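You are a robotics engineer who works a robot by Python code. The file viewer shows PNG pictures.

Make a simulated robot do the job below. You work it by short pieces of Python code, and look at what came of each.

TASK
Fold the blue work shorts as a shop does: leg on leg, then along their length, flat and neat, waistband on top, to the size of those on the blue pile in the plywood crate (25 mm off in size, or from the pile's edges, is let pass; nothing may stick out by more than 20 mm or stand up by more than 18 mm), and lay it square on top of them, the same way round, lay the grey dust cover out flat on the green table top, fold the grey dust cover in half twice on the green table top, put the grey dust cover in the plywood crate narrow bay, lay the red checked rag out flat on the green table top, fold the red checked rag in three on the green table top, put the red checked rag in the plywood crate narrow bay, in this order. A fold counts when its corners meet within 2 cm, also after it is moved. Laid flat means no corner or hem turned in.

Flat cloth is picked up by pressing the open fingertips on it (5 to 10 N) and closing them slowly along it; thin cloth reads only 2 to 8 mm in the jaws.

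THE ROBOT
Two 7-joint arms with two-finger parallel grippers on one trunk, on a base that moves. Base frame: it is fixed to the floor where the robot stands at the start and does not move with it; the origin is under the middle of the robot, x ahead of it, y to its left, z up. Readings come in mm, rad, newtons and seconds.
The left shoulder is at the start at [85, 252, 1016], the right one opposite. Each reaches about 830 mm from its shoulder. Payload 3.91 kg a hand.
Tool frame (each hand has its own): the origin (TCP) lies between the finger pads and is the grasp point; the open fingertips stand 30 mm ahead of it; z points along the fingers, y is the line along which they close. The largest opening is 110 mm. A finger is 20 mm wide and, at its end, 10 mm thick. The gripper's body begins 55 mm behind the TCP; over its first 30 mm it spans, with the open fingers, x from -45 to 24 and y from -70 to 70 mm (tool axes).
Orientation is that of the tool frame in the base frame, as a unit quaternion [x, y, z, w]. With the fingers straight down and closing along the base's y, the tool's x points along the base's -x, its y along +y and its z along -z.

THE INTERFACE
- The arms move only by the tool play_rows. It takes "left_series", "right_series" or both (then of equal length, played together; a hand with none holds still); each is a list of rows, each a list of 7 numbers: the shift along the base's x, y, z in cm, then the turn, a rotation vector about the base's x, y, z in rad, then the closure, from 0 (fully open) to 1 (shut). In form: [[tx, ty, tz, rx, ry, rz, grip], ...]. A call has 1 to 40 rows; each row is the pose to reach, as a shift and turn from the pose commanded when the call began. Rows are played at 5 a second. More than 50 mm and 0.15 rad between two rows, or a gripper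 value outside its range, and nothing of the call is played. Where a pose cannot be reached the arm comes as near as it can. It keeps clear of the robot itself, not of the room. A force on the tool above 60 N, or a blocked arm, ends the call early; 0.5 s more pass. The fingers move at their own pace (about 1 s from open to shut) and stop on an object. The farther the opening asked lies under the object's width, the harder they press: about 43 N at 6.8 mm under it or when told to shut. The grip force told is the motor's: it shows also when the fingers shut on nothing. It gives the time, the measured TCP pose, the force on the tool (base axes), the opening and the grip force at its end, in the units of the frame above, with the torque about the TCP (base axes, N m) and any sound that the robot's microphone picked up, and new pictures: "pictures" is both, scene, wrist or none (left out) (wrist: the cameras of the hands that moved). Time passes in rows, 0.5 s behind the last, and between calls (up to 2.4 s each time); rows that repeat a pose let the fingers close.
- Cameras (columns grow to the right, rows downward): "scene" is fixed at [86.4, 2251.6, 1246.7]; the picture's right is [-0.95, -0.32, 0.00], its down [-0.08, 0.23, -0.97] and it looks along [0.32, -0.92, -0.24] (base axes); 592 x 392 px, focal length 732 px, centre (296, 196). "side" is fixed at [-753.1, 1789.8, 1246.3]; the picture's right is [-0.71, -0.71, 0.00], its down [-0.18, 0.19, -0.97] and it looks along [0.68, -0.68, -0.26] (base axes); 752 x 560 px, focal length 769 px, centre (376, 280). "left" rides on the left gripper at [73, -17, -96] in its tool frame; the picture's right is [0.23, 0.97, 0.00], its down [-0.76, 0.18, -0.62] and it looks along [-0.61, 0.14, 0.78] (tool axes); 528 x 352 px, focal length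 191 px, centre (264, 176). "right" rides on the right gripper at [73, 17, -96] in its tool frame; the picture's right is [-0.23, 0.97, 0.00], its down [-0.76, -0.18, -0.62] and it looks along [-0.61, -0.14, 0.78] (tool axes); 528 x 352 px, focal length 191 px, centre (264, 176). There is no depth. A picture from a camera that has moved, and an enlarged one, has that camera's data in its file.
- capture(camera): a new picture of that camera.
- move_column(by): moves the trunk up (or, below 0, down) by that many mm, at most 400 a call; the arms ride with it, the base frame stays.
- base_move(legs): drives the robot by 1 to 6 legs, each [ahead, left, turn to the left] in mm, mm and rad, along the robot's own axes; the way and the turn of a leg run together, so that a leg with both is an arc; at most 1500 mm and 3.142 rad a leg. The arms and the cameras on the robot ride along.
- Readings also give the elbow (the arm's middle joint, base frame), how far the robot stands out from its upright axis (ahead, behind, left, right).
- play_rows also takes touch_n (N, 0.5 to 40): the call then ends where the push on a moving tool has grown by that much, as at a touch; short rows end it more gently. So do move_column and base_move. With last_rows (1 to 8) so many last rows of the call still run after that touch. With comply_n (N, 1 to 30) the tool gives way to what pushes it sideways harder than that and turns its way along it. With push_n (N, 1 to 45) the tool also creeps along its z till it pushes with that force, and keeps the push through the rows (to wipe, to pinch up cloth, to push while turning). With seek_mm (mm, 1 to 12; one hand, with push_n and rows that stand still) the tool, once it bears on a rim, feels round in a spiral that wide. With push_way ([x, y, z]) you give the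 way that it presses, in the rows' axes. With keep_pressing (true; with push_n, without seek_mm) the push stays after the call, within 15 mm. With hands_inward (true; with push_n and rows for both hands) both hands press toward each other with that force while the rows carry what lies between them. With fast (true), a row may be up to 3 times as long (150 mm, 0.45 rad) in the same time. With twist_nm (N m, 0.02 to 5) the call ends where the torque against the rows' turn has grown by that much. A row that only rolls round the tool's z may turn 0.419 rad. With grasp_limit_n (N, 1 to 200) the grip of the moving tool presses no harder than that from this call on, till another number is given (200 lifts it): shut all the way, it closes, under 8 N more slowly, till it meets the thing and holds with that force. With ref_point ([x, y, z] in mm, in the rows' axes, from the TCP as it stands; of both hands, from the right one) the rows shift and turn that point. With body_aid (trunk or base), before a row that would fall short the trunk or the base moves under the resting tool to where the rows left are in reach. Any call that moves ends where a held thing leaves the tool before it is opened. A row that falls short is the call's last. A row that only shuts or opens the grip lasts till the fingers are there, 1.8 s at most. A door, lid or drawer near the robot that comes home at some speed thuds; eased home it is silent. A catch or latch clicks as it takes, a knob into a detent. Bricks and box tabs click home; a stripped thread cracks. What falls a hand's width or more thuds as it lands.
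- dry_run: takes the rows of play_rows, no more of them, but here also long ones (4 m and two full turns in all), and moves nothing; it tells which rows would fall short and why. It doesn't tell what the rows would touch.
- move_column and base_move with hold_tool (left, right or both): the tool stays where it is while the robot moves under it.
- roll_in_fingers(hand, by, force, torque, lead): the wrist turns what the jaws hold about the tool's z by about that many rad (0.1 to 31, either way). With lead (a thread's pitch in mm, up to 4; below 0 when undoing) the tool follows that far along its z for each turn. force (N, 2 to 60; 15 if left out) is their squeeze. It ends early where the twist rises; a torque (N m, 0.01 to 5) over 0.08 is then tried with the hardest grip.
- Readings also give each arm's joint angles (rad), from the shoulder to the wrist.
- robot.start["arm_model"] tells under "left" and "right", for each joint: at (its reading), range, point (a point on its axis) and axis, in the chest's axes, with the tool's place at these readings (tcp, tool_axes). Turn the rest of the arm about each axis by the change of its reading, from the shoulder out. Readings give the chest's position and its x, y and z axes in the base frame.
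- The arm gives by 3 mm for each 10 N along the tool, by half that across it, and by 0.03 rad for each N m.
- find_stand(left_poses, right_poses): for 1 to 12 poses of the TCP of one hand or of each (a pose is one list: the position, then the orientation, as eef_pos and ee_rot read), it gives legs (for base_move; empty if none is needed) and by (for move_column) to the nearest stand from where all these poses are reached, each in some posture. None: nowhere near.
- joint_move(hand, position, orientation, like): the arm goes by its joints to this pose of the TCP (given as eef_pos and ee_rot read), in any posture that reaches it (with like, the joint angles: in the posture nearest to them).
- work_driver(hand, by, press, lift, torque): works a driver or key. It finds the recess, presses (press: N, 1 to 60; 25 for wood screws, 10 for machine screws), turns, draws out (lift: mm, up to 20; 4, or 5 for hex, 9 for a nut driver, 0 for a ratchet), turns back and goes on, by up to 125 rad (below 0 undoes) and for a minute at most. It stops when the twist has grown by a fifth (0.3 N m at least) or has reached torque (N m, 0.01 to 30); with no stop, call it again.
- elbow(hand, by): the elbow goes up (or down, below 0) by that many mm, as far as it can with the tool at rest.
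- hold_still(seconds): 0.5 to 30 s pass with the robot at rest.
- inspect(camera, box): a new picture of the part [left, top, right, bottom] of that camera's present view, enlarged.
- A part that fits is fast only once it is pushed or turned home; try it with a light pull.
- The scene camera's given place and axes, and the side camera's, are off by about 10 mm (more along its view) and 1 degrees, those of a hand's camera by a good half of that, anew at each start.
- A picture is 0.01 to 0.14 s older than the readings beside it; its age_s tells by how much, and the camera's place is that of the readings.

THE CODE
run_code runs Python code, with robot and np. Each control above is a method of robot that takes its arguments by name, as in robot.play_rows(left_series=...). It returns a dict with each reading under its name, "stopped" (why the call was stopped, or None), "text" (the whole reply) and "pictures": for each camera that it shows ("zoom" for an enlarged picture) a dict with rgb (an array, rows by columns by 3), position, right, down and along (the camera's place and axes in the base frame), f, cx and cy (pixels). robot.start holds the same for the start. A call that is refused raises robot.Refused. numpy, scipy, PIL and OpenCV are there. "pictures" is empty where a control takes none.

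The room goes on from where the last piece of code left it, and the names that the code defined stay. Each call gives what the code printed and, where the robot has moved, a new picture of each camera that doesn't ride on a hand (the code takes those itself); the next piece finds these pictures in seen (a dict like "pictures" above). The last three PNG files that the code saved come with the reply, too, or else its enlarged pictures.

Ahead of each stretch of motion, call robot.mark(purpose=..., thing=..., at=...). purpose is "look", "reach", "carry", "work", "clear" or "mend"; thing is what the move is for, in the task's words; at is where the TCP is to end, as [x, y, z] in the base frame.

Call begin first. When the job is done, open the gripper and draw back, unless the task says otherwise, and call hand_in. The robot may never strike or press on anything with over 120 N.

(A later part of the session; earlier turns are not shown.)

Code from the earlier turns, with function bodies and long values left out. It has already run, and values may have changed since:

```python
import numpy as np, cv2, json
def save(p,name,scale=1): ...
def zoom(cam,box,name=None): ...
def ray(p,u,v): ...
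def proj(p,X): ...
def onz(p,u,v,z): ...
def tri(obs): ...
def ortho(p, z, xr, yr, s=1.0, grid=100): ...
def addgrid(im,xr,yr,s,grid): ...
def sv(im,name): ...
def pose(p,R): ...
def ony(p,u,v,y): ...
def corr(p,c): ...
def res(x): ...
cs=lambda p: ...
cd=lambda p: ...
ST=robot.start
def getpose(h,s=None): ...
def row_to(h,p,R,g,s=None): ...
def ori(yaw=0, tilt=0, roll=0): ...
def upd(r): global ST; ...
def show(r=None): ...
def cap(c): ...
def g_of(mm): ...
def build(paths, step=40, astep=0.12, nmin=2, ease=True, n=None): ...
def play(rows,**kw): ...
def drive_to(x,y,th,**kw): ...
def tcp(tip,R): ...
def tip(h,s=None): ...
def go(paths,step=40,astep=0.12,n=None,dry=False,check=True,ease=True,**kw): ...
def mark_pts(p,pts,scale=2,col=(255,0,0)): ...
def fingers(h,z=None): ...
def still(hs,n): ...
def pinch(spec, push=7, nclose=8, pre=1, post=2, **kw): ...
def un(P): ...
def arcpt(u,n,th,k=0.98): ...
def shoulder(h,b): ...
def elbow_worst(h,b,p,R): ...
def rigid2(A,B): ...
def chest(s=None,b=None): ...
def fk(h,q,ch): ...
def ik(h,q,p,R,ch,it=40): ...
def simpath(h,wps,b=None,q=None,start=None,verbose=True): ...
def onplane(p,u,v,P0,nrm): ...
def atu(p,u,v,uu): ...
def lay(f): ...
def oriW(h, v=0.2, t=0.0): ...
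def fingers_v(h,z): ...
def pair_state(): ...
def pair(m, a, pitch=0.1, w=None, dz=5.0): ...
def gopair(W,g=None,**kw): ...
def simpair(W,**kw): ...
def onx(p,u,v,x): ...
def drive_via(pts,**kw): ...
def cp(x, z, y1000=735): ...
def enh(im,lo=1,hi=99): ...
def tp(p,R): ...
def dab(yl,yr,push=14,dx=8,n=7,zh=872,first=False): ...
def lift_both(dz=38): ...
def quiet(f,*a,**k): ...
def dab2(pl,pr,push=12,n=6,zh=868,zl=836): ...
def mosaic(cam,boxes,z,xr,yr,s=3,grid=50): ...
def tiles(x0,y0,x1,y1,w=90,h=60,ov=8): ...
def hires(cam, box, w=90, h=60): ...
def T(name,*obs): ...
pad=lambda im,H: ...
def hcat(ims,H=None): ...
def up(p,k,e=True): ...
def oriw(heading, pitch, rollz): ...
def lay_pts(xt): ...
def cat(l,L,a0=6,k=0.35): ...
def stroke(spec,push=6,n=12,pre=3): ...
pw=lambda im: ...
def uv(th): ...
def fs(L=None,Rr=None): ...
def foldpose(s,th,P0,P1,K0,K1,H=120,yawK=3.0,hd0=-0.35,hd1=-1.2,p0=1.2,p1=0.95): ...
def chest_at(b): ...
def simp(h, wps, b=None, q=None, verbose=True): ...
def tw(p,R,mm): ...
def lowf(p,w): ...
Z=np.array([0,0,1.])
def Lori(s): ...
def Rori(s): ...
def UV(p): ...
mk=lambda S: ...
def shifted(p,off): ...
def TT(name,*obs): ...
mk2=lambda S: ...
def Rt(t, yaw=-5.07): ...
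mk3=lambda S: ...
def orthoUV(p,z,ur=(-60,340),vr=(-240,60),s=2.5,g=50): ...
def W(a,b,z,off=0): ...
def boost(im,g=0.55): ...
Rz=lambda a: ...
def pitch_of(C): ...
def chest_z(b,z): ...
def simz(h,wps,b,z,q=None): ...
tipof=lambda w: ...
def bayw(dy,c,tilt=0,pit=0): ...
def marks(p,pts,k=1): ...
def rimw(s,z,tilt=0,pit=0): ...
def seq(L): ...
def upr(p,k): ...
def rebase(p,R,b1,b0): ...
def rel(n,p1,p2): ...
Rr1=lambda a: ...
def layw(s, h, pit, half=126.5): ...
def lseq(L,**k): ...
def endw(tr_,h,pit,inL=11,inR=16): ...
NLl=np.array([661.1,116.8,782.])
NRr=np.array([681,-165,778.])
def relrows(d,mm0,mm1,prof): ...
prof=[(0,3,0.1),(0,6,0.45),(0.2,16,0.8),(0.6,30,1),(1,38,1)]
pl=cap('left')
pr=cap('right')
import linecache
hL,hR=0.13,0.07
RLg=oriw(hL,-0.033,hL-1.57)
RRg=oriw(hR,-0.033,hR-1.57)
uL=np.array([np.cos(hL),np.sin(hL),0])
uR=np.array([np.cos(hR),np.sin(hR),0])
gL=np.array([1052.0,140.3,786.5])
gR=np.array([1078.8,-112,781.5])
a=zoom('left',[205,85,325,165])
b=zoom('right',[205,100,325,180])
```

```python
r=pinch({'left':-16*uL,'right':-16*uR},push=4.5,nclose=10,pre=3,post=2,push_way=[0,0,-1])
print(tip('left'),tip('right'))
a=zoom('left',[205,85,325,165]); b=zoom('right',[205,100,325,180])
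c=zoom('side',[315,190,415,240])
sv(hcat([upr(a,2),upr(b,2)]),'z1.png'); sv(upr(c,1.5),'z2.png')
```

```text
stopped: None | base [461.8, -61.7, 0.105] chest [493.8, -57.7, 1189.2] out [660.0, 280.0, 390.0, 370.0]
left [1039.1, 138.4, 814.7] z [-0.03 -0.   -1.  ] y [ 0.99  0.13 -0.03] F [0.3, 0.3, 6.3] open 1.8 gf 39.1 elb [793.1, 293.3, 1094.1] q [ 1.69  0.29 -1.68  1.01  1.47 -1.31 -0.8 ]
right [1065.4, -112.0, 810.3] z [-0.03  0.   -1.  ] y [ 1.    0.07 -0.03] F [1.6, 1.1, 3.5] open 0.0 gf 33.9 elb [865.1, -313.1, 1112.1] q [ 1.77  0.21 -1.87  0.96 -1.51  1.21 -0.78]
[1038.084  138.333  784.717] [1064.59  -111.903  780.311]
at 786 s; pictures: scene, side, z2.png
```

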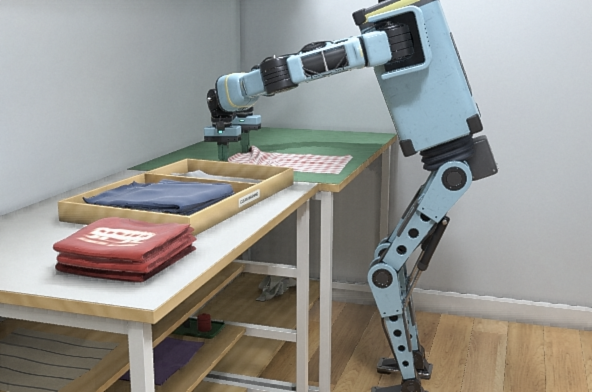

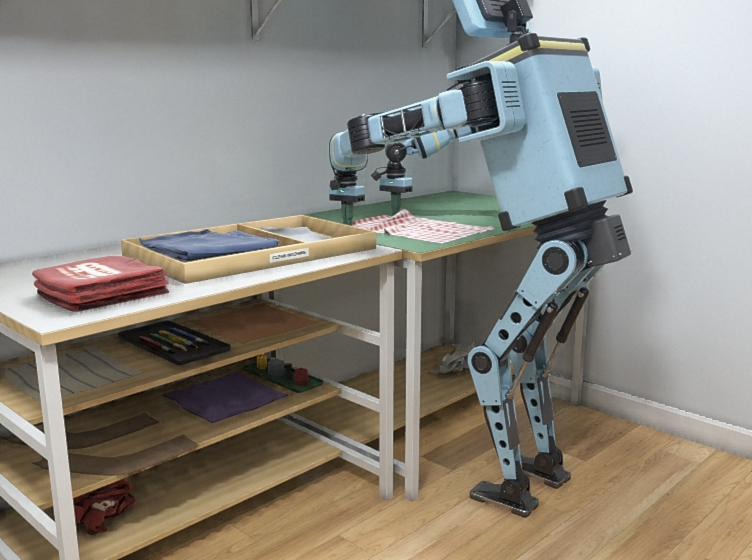

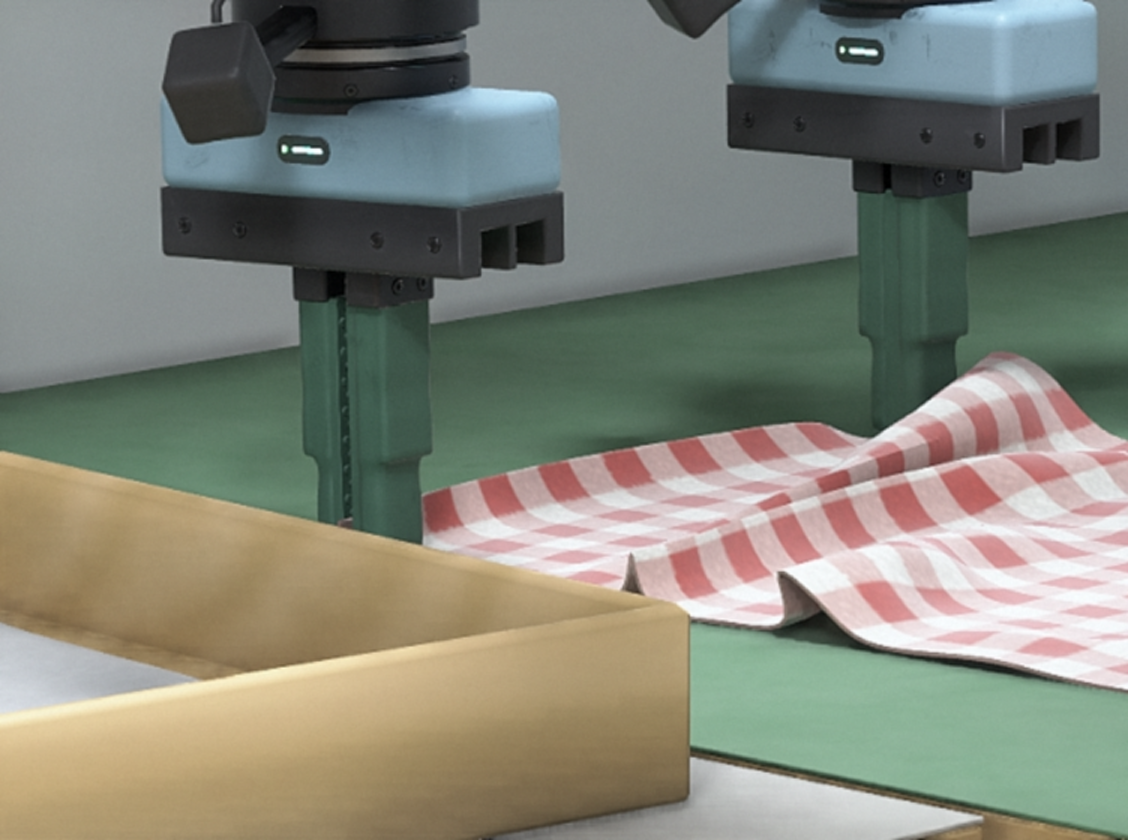

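View /workdir/runs/start0/z1.png

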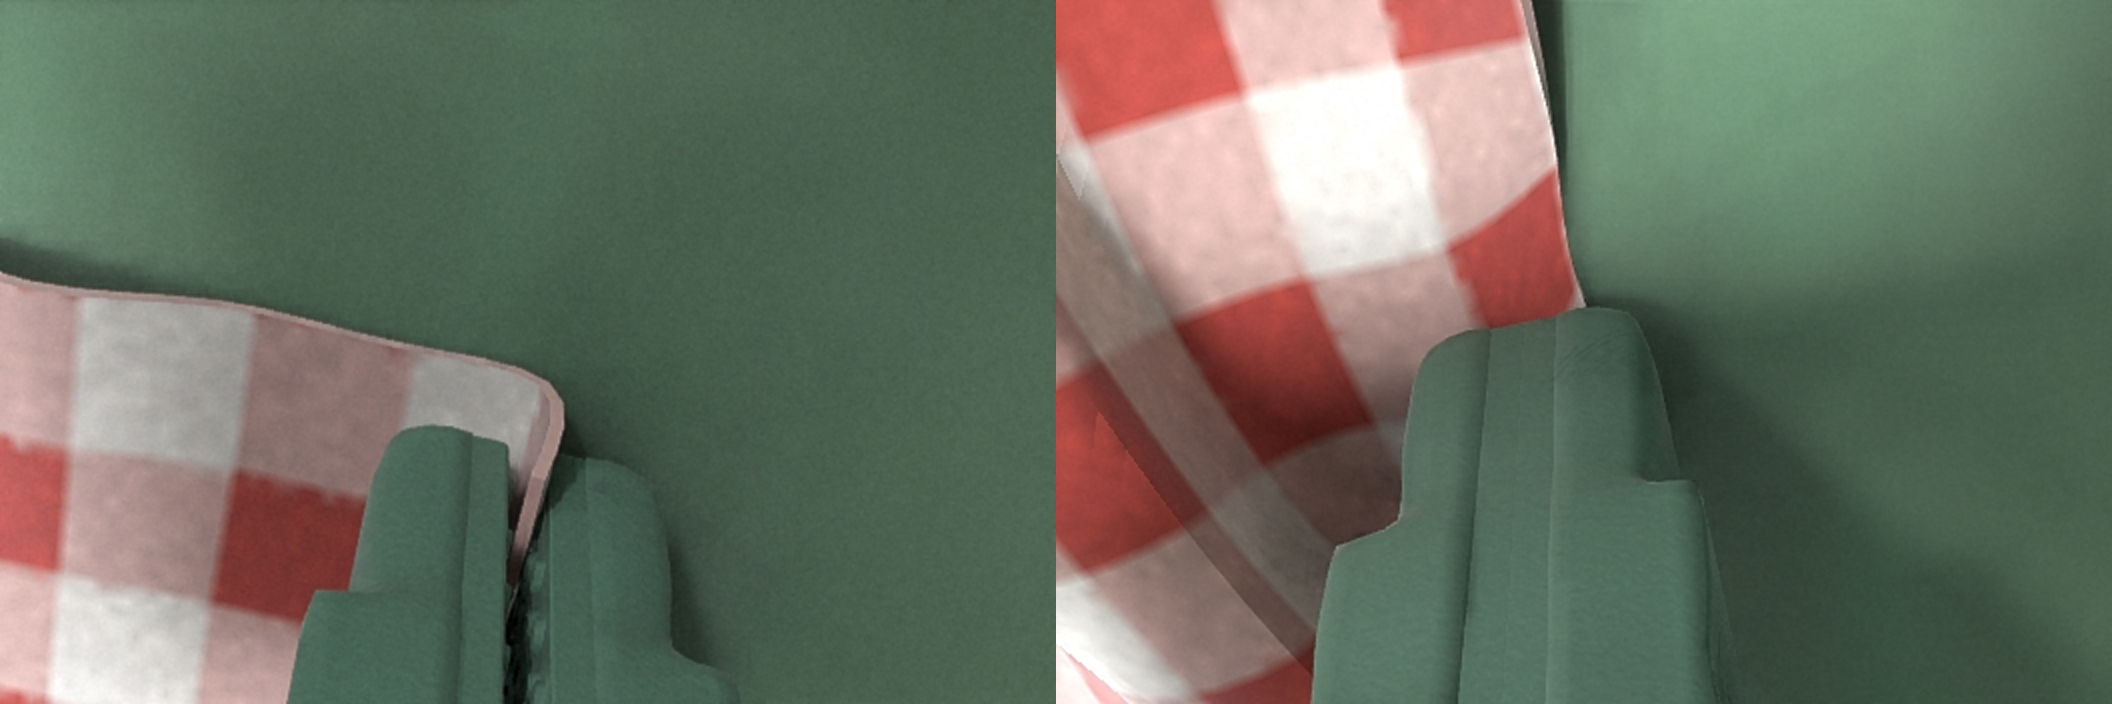

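```python
pr=cap('right'); b=zoom('right',[140,20,360,190])
sv(upr(b,2),'z1.png')
```

```text
at 786 s; pictures: z1.png
```

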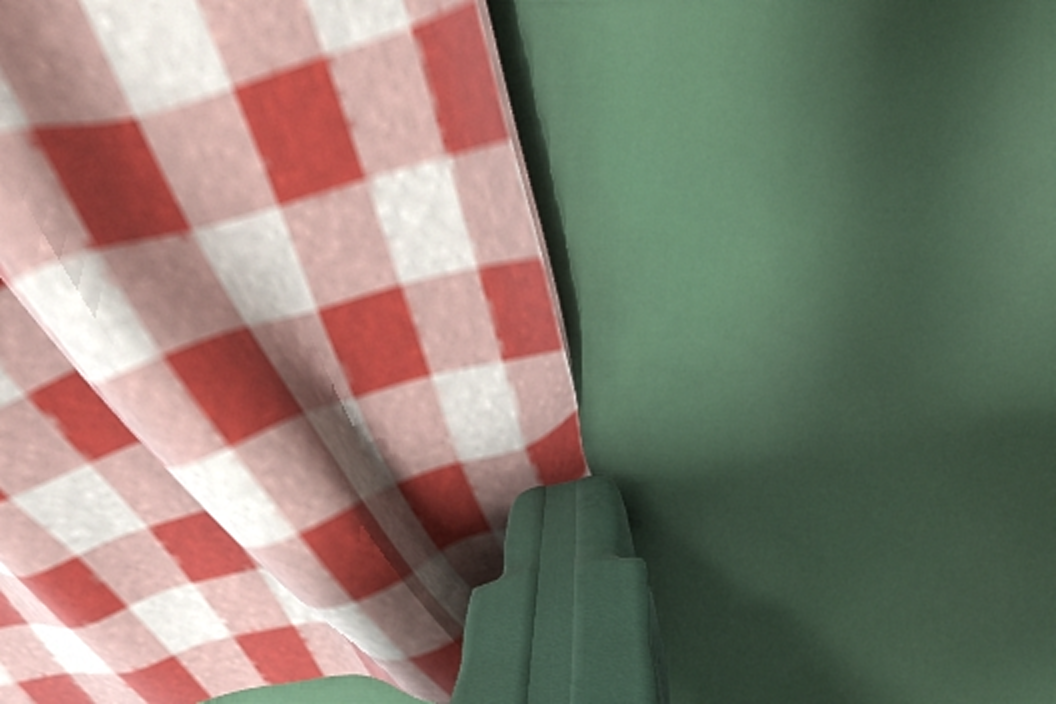

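```python
t0=tip('right').copy()
RRg2=oriw(hR,-0.018,hR-1.57)
robot.mark(purpose='mend',thing='red checked rag',at=[float(x) for x in tcp(t0-1*uR+10*Z,RRg2)])
r=go({'right':[tw(t0+9*Z,RRg2,4),tw(t0-1*uR+12*Z,RRg2,34),tw(t0-1*uR+12*Z,RRg2,34)]},n=5)
print(tip('right'))
b=zoom('right',[180,60,340,190]); sv(upr(b,2),'z1.png')
```

```text
stopped: None | base [461.8, -61.7, 0.105] chest [493.8, -57.9, 1189.2] out [650.0, 280.0, 390.0, 380.0]
left [1039.1, 138.3, 814.8] z [-0.03 -0.   -1.  ] y [ 0.99  0.13 -0.03] F [0.7, 0.3, 5.7] open 1.8 gf 39.4 elb [792.9, 291.9, 1094.1] q [ 1.69  0.29 -1.68  1.01  1.47 -1.31 -0.8 ]
right [1063.0, -113.1, 820.2] z [-0.02 -0.01 -1.  ] y [ 1.    0.06 -0.02] F [0.2, -0.3, 0.0] open 33.8 gf 0.1 elb [867.1, -318.1, 1119.0] q [ 1.79  0.22 -1.87  1.01 -1.51  1.23 -0.74]
[1062.286 -113.335  790.209]
at 787 s; pictures: scene, side, z1.png
```

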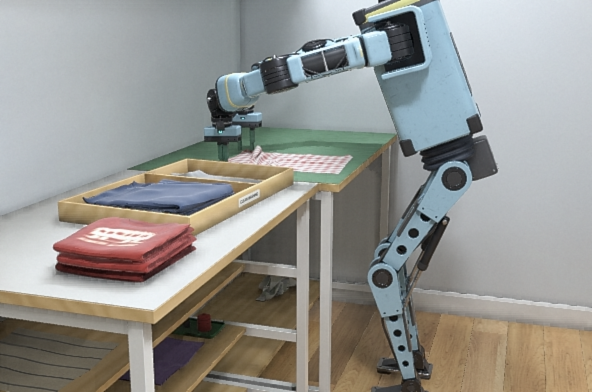

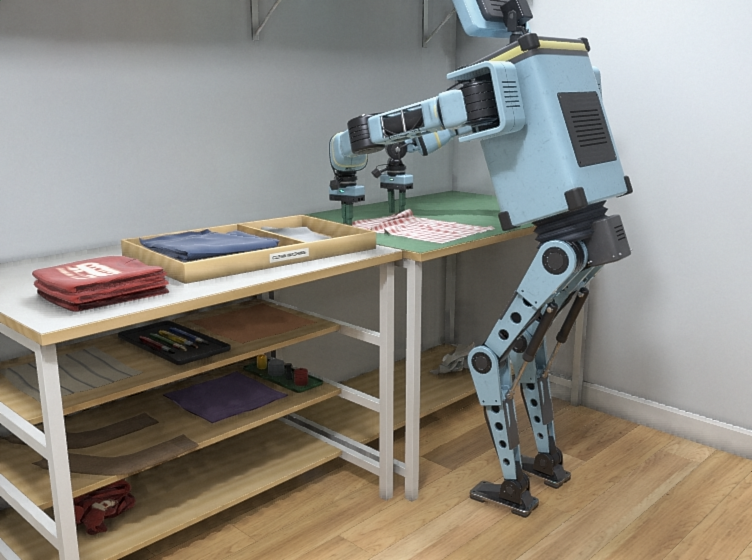

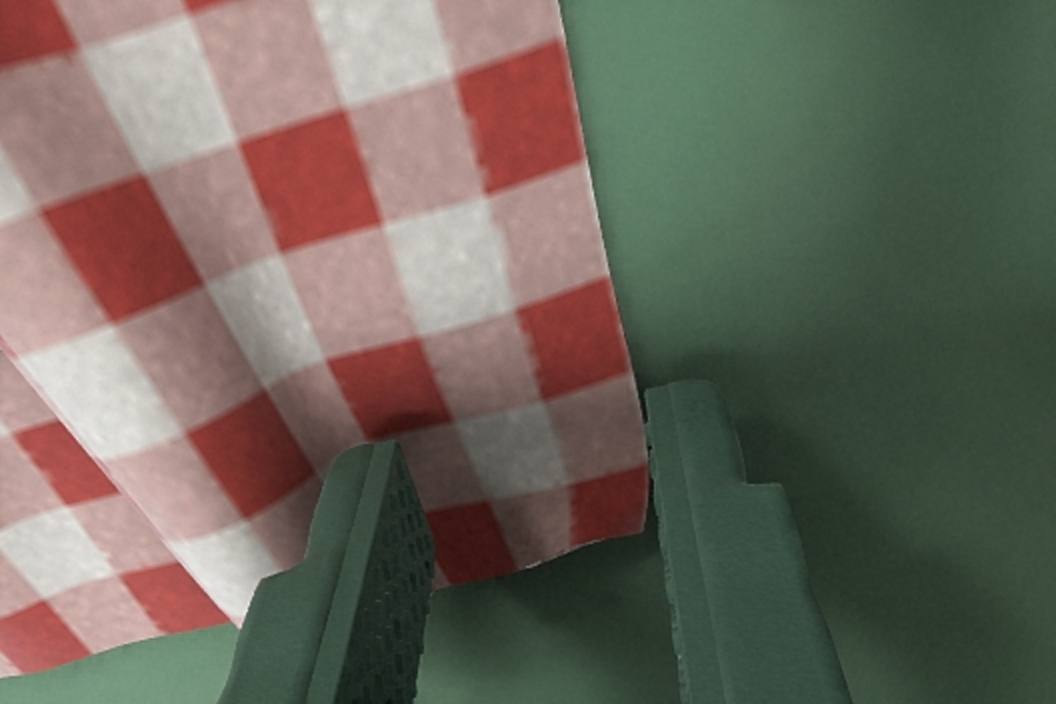

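```python
for u_,v_ in ((642,532),(645,465),(628,375),(608,277),(560,40),(572,545),(515,570),(450,587),(545,403),(455,420)):
    print((u_,v_),onz(b,u_/2,v_/2,780.5))
```

```text
(642, 532) [1074.163 -129.199  780.5  ]
(645, 465) [1075.891 -117.399  780.5  ]
(628, 375) [1075.075 -102.734  780.5  ]
(608, 277) [1074.095  -88.577  780.5  ]
(560, 40) [1072.191  -60.482  780.5  ]
(572, 545) [1063.015 -130.004  780.5  ]
(515, 570) [1053.223 -133.453  780.5  ]
(450, 587) [1042.087 -135.249  780.5  ]
(545, 403) [1062.892 -105.19   780.5  ]
(455, 420) [1049.574 -105.859  780.5  ]
at 787 s; pictures: none, as the robot has not moved
```

```python
RRg2=oriw(hR,-0.022,hR-1.57)
gR=np.array([1069.5,-113,781.0])
robot.mark(purpose='mend',thing='red checked rag',at=[float(x) for x in tcp(gR-16*uR,RRg2)])
r=go({'right':[tw(gR+[0,0,5],RRg2,34),tw(gR,RRg2,34)]},n=3)
m0=np.array(ST['right_moment'])
r=pinch({'right':-16*uR},push=8.5,nclose=10,pre=4,post=2,push_way=[0,0,-1])
print(tip('right'))
b=zoom('right',[180,60,340,190]); sv(upr(b,2),'z1.png')
```

```text
stopped: None | base [461.8, -61.7, 0.105] chest [493.8, -57.8, 1189.2] out [660.0, 280.0, 390.0, 370.0]
left [1039.1, 138.3, 814.8] z [-0.03 -0.   -1.  ] y [ 0.99  0.13 -0.03] F [0.9, 0.2, 5.5] open 1.8 gf 39.2 elb [792.9, 291.9, 1094.1] q [ 1.69  0.29 -1.68  1.01  1.47 -1.31 -0.8 ]
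right [1070.1, -112.5, 810.8] z [-0.03 -0.   -1.  ] y [ 1.    0.07 -0.03] F [0.2, -0.2, 0.3] open 33.8 gf 0.0 elb [865.1, -310.0, 1110.9] q [ 1.77  0.2  -1.86  0.93 -1.5   1.22 -0.8 ]
stopped: None | base [461.7, -61.6, 0.105] chest [493.3, -57.5, 1189.2] out [650.0, 280.0, 390.0, 380.0]
left [1039.1, 138.4, 814.8] z [-0.03 -0.   -1.  ] y [ 0.99  0.13 -0.03] F [1.4, 0.1, 5.7] open 1.8 gf 39.4 elb [792.9, 291.9, 1094.1] q [ 1.69  0.28 -1.67  1.01  1.47 -1.31 -0.8 ]
right [1056.6, -113.4, 809.2] z [-0.02  0.   -1.  ] y [ 1.    0.07 -0.02] F [4.4, 1.1, 9.2] open 2.2 gf 19.0 elb [865.1, -323.2, 1114.0] q [ 1.77  0.24 -1.87  1.03 -1.53  1.2  -0.72]
[1056.047 -113.377  779.205]
at 791 s; pictures: scene, side, z1.png
```

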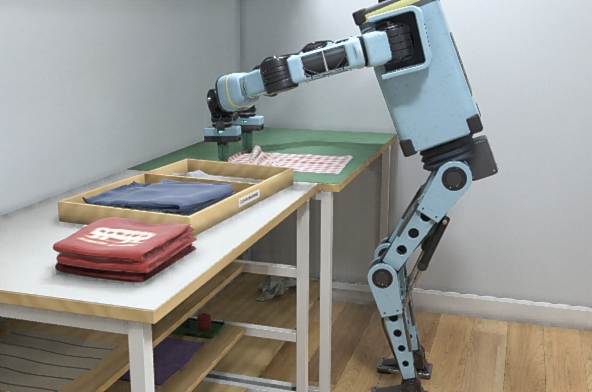

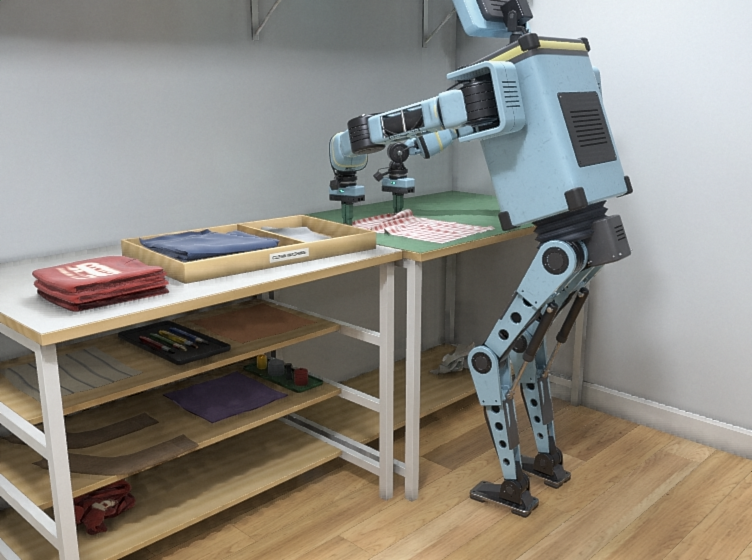

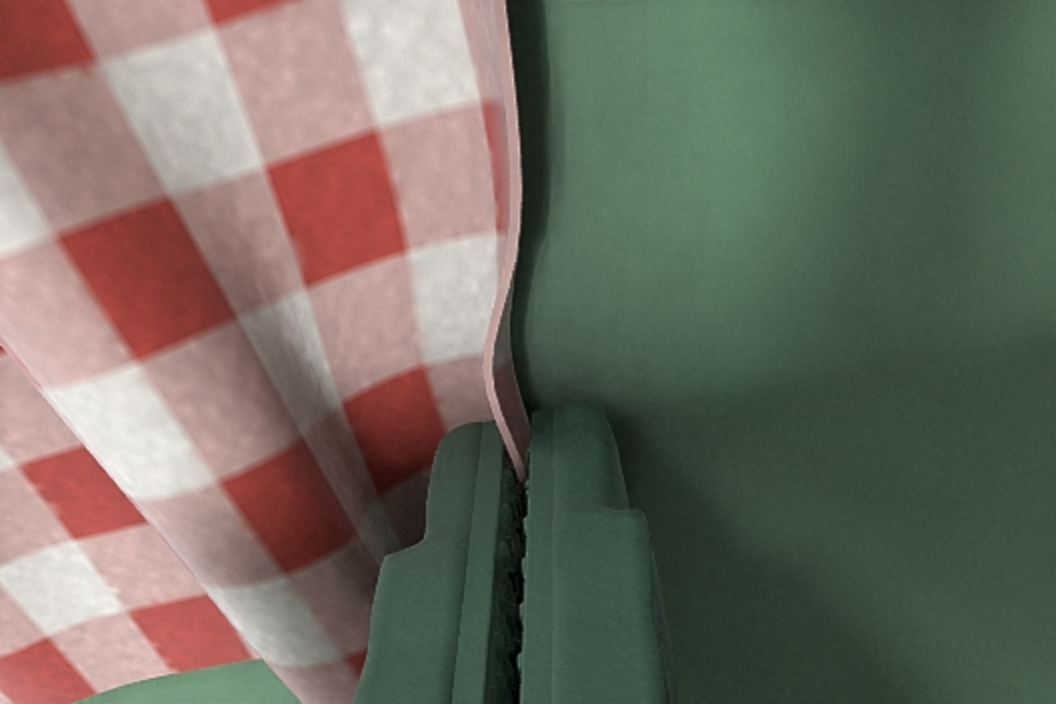

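```python
thr2=0.09; ur=np.array([np.cos(thr2),np.sin(thr2),0]); vr=np.array([-np.sin(thr2),np.cos(thr2),0])
BL=np.array([*NLl[:2],784.5])-16*vr; BR=np.array([*NRr[:2],779.5])+16*vr
def sv_(h): 
    d=tip(h)-(BL if h=='left' else BR); return np.array([d@ur,d@vr,d[2]])
print(NLl,NRr,sv_('left'),sv_('right'))
def fw(s,z,pit,vl=0,vr_=0,dsl=0,dsr=0):
    R_=oriw(thr2,pit,thr2-1.57)
    return tp(BL+(s+dsl)*ur+vl*vr+z*Z,R_),tp(BR+(s+dsr)*ur+vr_*vr+z*Z,R_)
def fseq(L):
    w=[fw(*x) for x in L]; return {'left':[x[0] for x in w],'right':[x[1] for x in w]}
robot.mark(purpose='work',thing='red checked rag',at=[float(x) for x in fw(372,112,0)[0][0]])
r=go(fseq([(380,30,-0.02,2.5,2),(380,75,0,2,2),(371,112,0.0,1.5,2)]),step=18)
print(sv_('left'),sv_('right'))
pl=cap('left'); pr=cap('right'); c=zoom('side',[315,160,505,260])
sv(hcat([upr(pl,2),upr(pr,2)]),'z1.png'); sv(upr(c,1.5),'z2.png')
```

```text
[661.1 116.8 782. ] [ 681. -165.  778.] [377.479   3.561   0.315] [378.169   1.705  -0.295]
stopped: None | base [461.8, -61.7, 0.105] chest [493.8, -57.6, 1189.2] out [640.0, 280.0, 420.0, 410.0]
left [1030.2, 135.9, 924.1] z [-0. -0. -1.] y [ 1.    0.09 -0.  ] F [-0.1, 0.0, 0.6] open 1.8 gf 38.9 elb [790.8, 328.1, 1149.0] q [ 1.86  0.4  -1.62  1.26  1.52 -1.46 -0.71]
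right [1046.6, -114.9, 917.8] z [-0.01  0.   -1.  ] y [ 1.    0.09 -0.01] F [0.3, -0.2, 0.2] open 2.2 gf 18.1 elb [869.0, -356.2, 1176.2] q [ 1.96  0.34 -1.81  1.28 -1.48  1.35 -0.63]
[369.19    1.727 109.601] [368.329   1.094 108.301]
at 794 s; pictures: scene, side, z2.png
```

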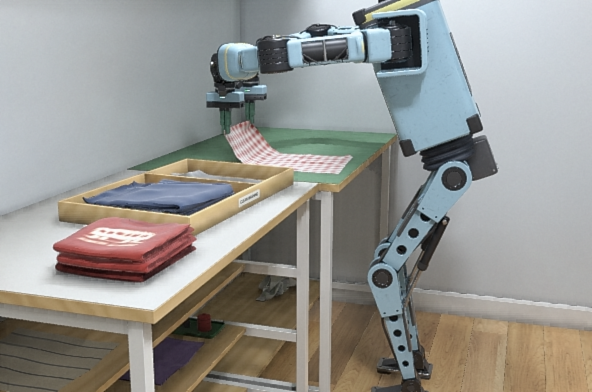

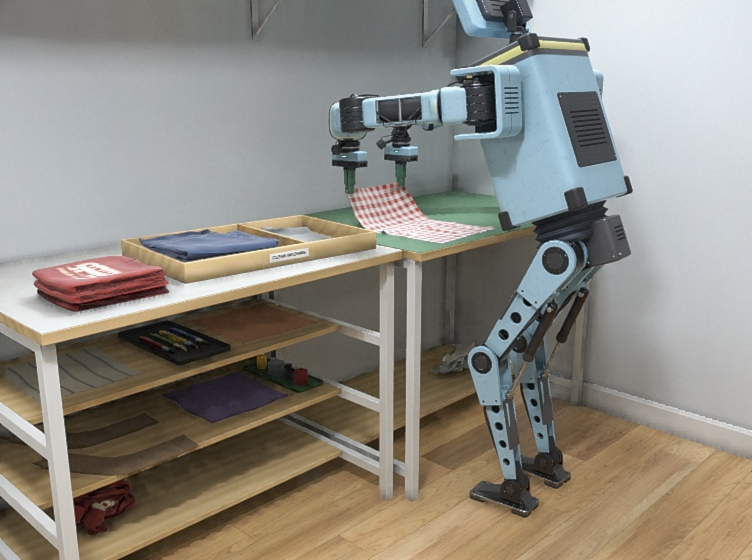

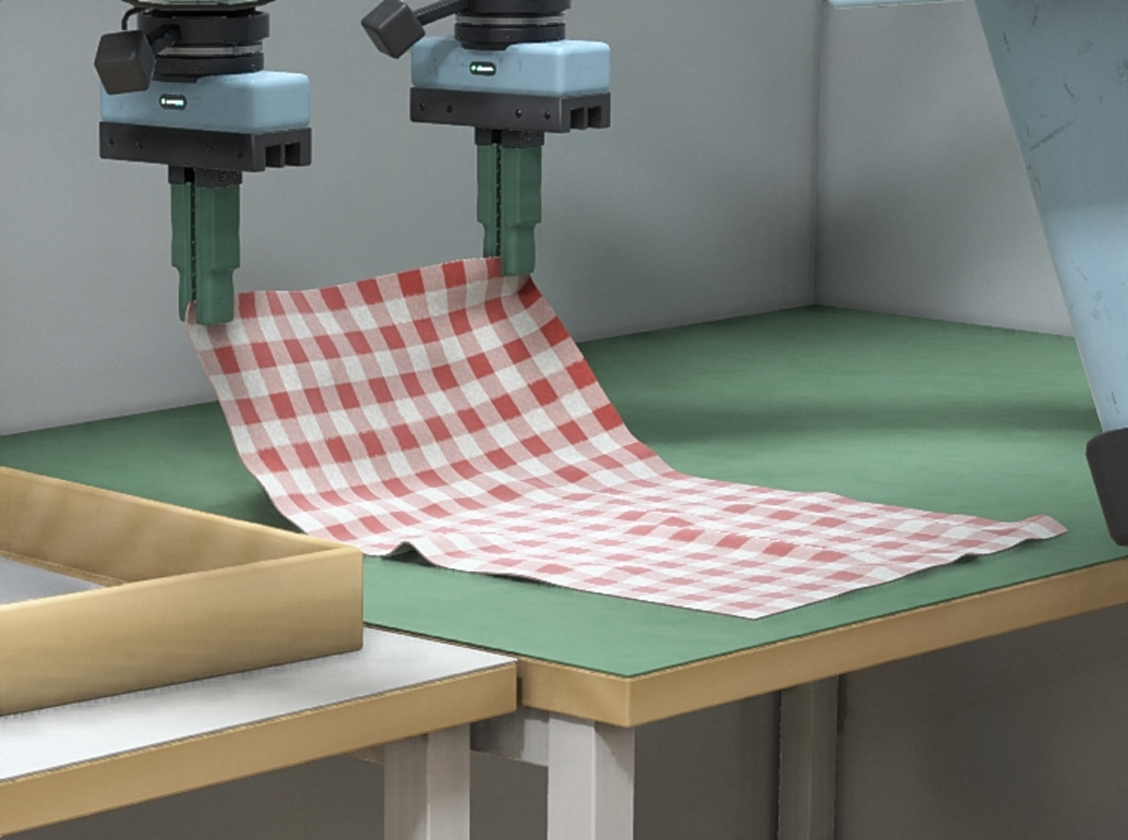

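View /workdir/runs/start0/z1.png

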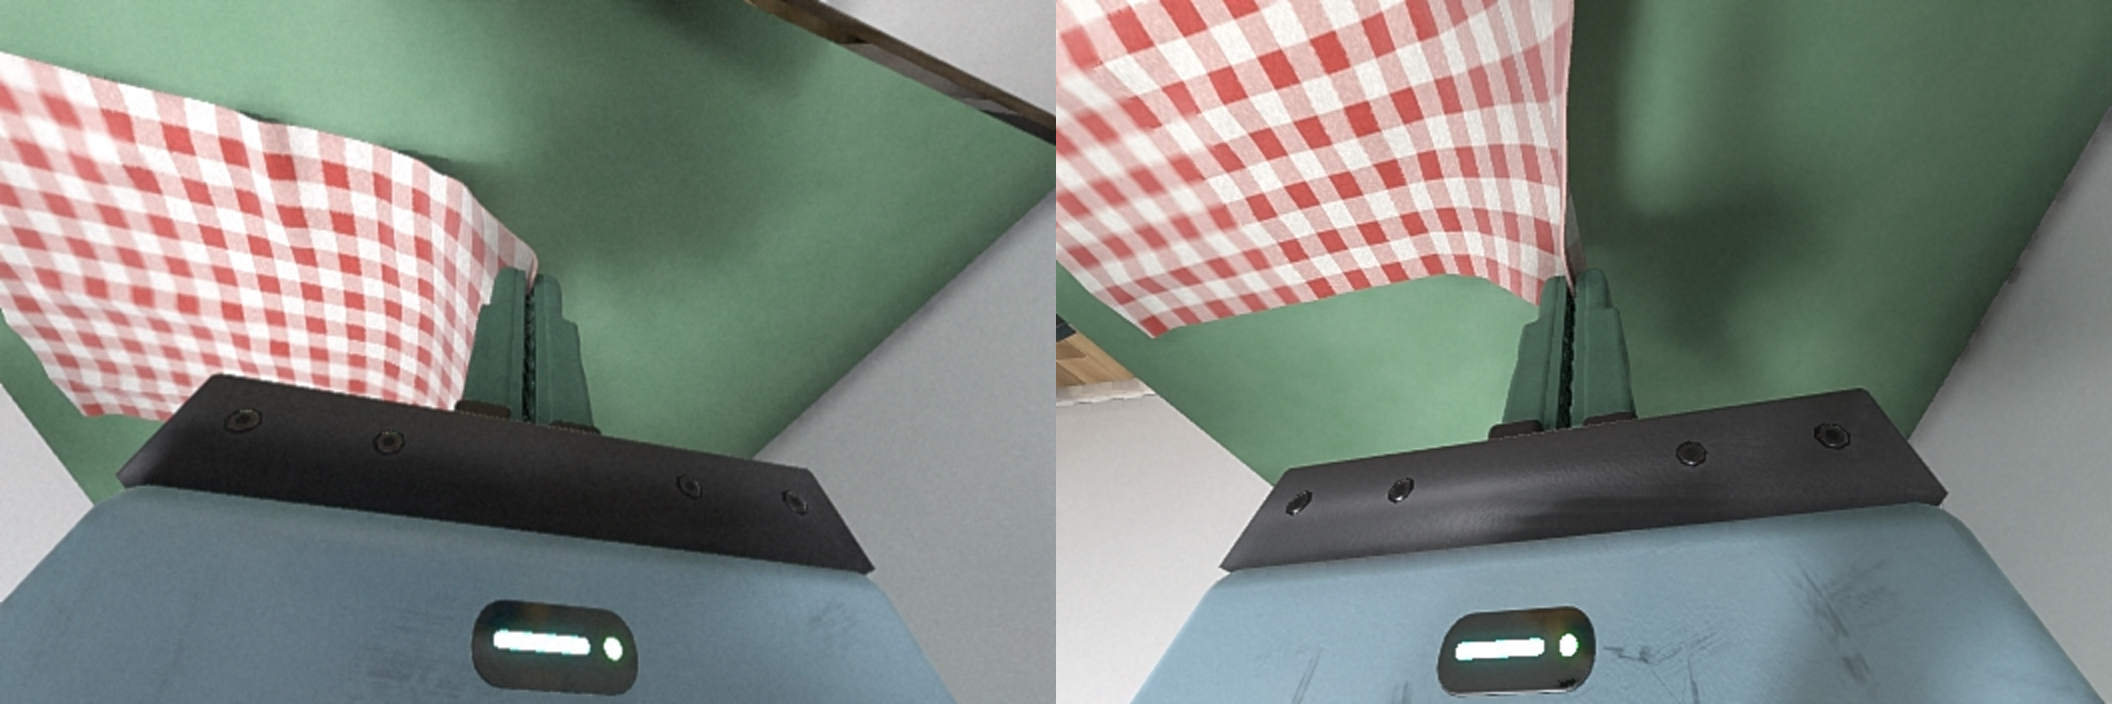

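```python
robot.mark(purpose='work',thing='red checked rag',at=[float(x) for x in fw(172,9,0.35)[0][0]])
r=go(fseq([(368,124,0.02,1.5,1.5),(338,120,0.08,1,1),(295,100,0.17,0.5,0.5),(250,66,0.27,0,0),(212,38,0.35,0,0)]),step=16)
print(sv_('left'),sv_('right'))
pl=cap('left'); pr=cap('right'); c=zoom('side',[345,170,505,260])
sv(hcat([upr(pl,2),upr(pr,2)]),'z1.png'); sv(upr(c,1.5),'z2.png')
```

```text
stopped: None | base [461.8, -61.7, 0.105] chest [493.8, -57.7, 1189.6] out [450.0, 280.0, 500.0, 470.0]
left [864.1, 118.7, 850.6] z [ 0.34  0.03 -0.94] y [0.94 0.09 0.34] F [0.2, -0.2, 0.5] open 1.8 gf 39.1 elb [737.0, 403.9, 1108.7] q [ 1.72  0.66 -1.83  2.15  0.83 -1.35  0.05]
right [879.9, -130.0, 845.7] z [ 0.35  0.03 -0.94] y [0.93 0.09 0.35] F [0.2, 0.0, 0.1] open 2.2 gf 18.5 elb [853.0, -415.0, 1150.0] q [ 1.89  0.51 -2.05  2.14 -2.28  1.25  0.27]
[212.595  -0.261  37.904] [211.647   0.99   38.063]
at 798 s; pictures: scene, side, z2.png
```

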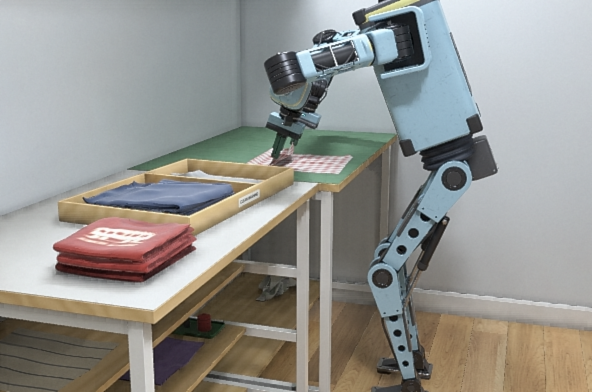

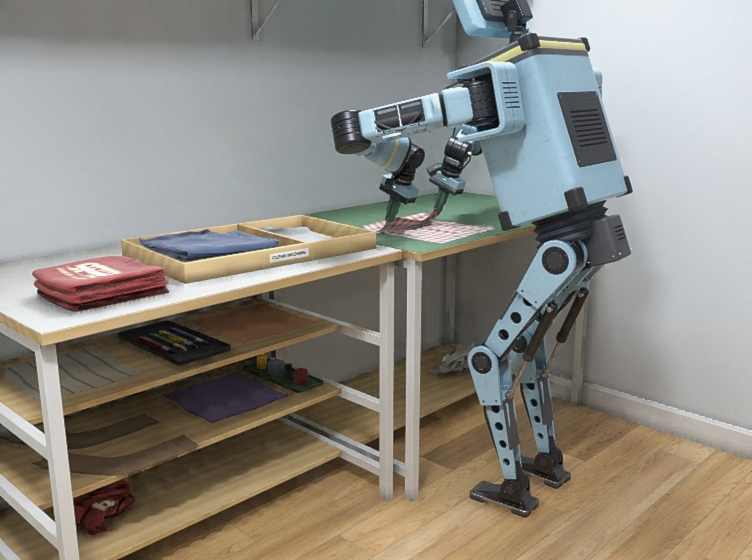

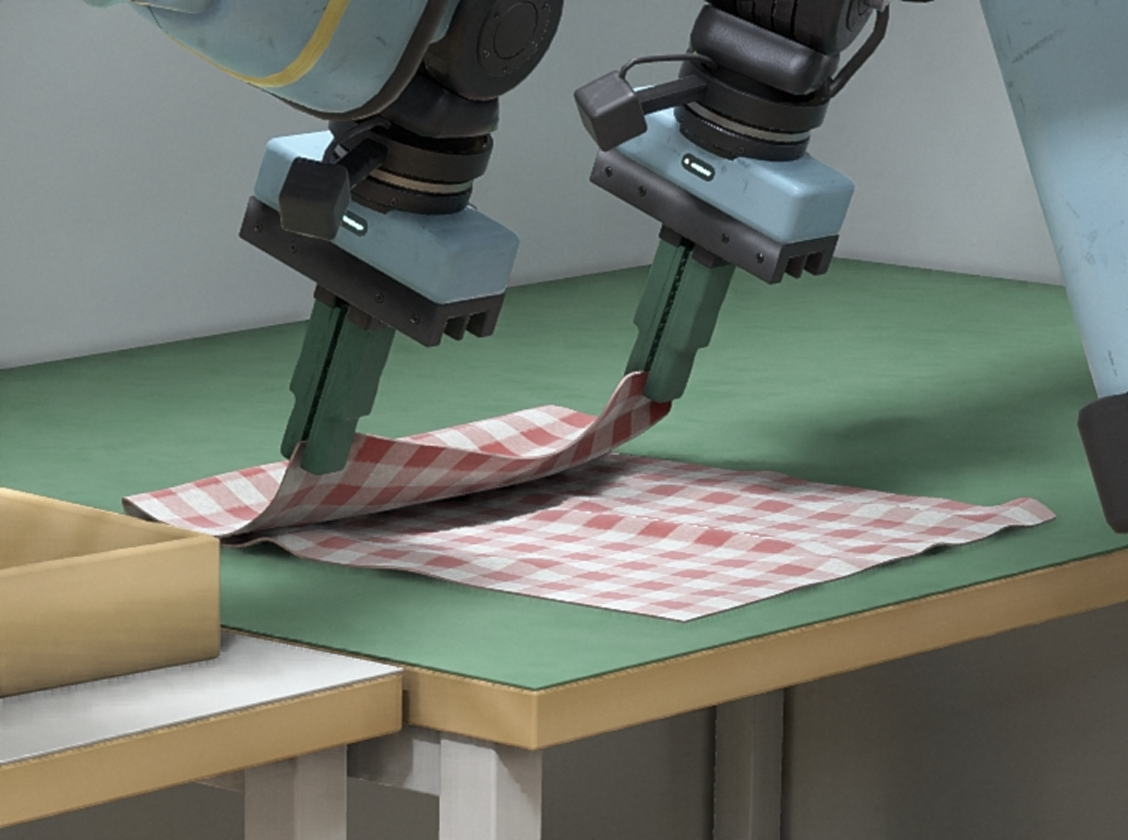

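View /workdir/runs/start0/z1.png

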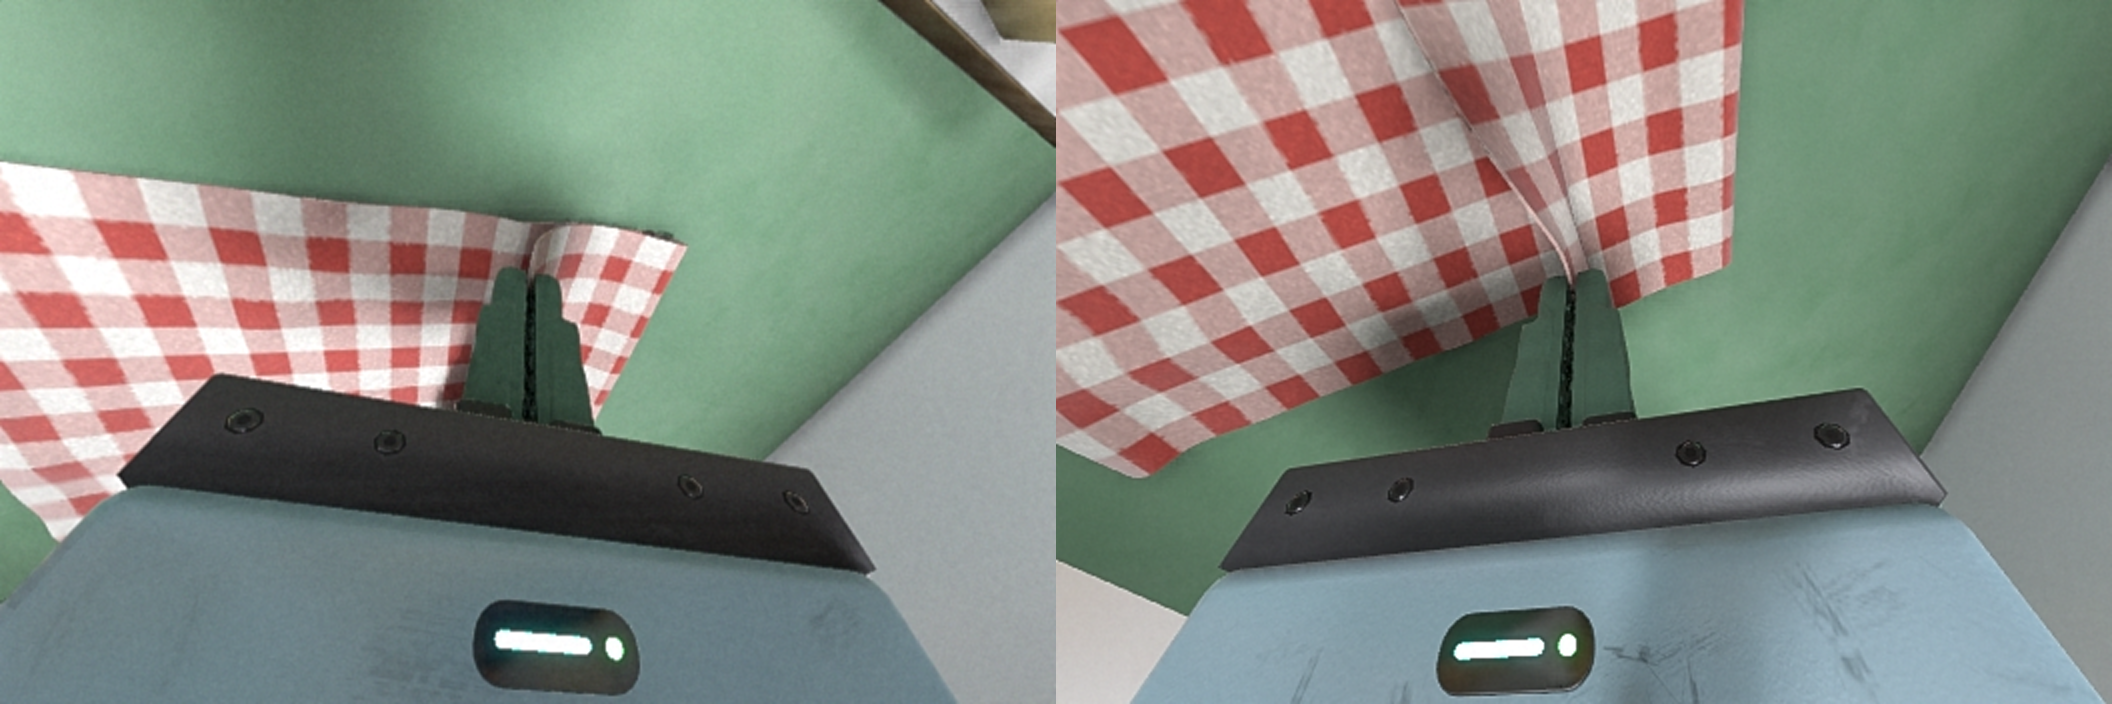

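```python
def orthosv(p,B,z,srng,vrng,k=4,grid=20):
    ss=np.arange(srng[0],srng[1],1/k); vv=np.arange(vrng[1],vrng[0],-1/k)
    S_,V_=np.meshgrid(ss,vv)
    P=B[None,None,:]+S_[...,None]*ur+V_[...,None]*vr+z*Z
    uv=proj(p,P).astype(np.float32); dz=(P-np.array(p['position']))@np.array(p['along']); uv[dz<=0]=-1000
    im=np.ascontiguousarray(cv2.remap(p['rgb'],uv[...,0]-0.5,uv[...,1]-0.5,cv2.INTER_CUBIC))
    for s in range(int(np.ceil(srng[0]/grid))*grid,srng[1],grid):
        x=int((s-srng[0])*k); cv2.line(im,(x,0),(x,14),(0,0,255),1); cv2.putText(im,str(s),(x+2,26),0,0.42,(0,0,160),1)
        for v in range(int(np.ceil(vrng[0]/grid))*grid,vrng[1],grid):
            y=int((vrng[1]-v)*k); cv2.drawMarker(im,(x,y),(0,0,255),cv2.MARKER_CROSS,7,1)
    for v in range(int(np.ceil(vrng[0]/grid))*grid,vrng[1],grid):
        y=int((vrng[1]-v)*k); cv2.putText(im,str(v),(2,y-2),0,0.42,(0,0,160),1)
    return im
zl=zoom('left',[0,50,360,290]); zr=zoom('right',[0,30,360,270])
sv(np.vstack([orthosv(zl,BL,0,(-20,320),(-50,40)),orthosv(zr,BR,0,(-20,320),(-40,50))]),'o.png')
```

```text
at 798 s; pictures: o.png
```

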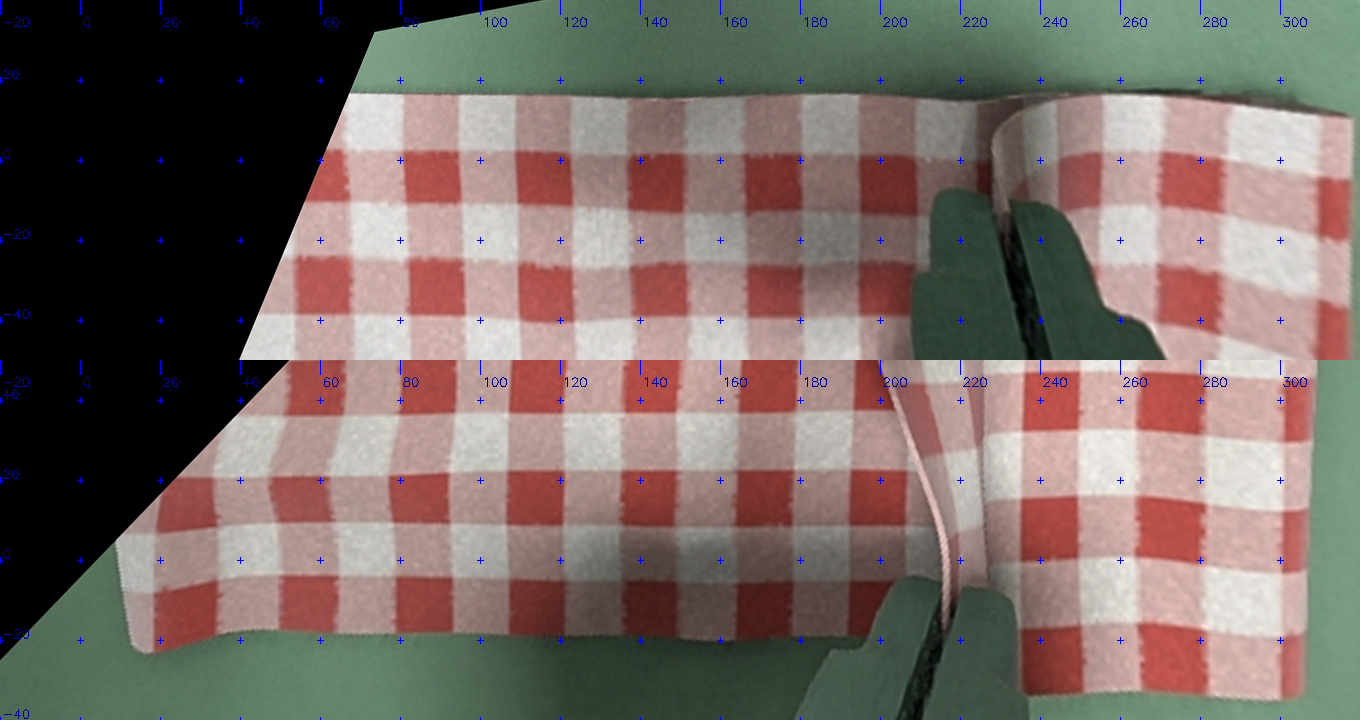

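```python
r=go(fseq([(190,21,0.40,0,-1.5,1,0),(173,9,0.45,0,-2.5,2,0)]),step=10)
print(sv_('left'),sv_('right'))
zl=zoom('left',[120,60,380,230]); zr=zoom('right',[120,60,380,230]); c=zoom('side',[355,190,475,255])
sv(hcat([upr(zl,2),upr(zr,2)]),'z1.png'); sv(upr(c,1.5),'z2.png')
sv(np.vstack([orthosv(zl,BL,0,(80,330),(-50,40)),orthosv(zr,BR,0,(80,330),(-40,50))]),'o.png')
```

```text
stopped: None | base [461.8, -61.7, 0.105] chest [493.8, -57.6, 1189.6] out [420.0, 280.0, 510.0, 460.0]
left [823.2, 115.2, 820.4] z [ 0.43  0.04 -0.9 ] y [0.9  0.09 0.43] F [-0.1, 0.1, -0.1] open 1.8 gf 39.1 elb [724.0, 404.2, 1077.0] q [ 1.6   0.67 -1.91  2.25  0.54 -1.42  0.21]
right [839.8, -137.3, 814.7] z [ 0.43  0.04 -0.9 ] y [0.9  0.08 0.44] F [0.3, -0.2, 0.1] open 2.2 gf 18.2 elb [848.1, -411.0, 1113.9] q [ 1.78  0.5  -2.12  2.23 -2.55  1.37  0.46]
[174.34   -0.183   8.882] [173.73   -2.602   8.203]
at 799 s; pictures: scene, side, z2.png, o.png
```

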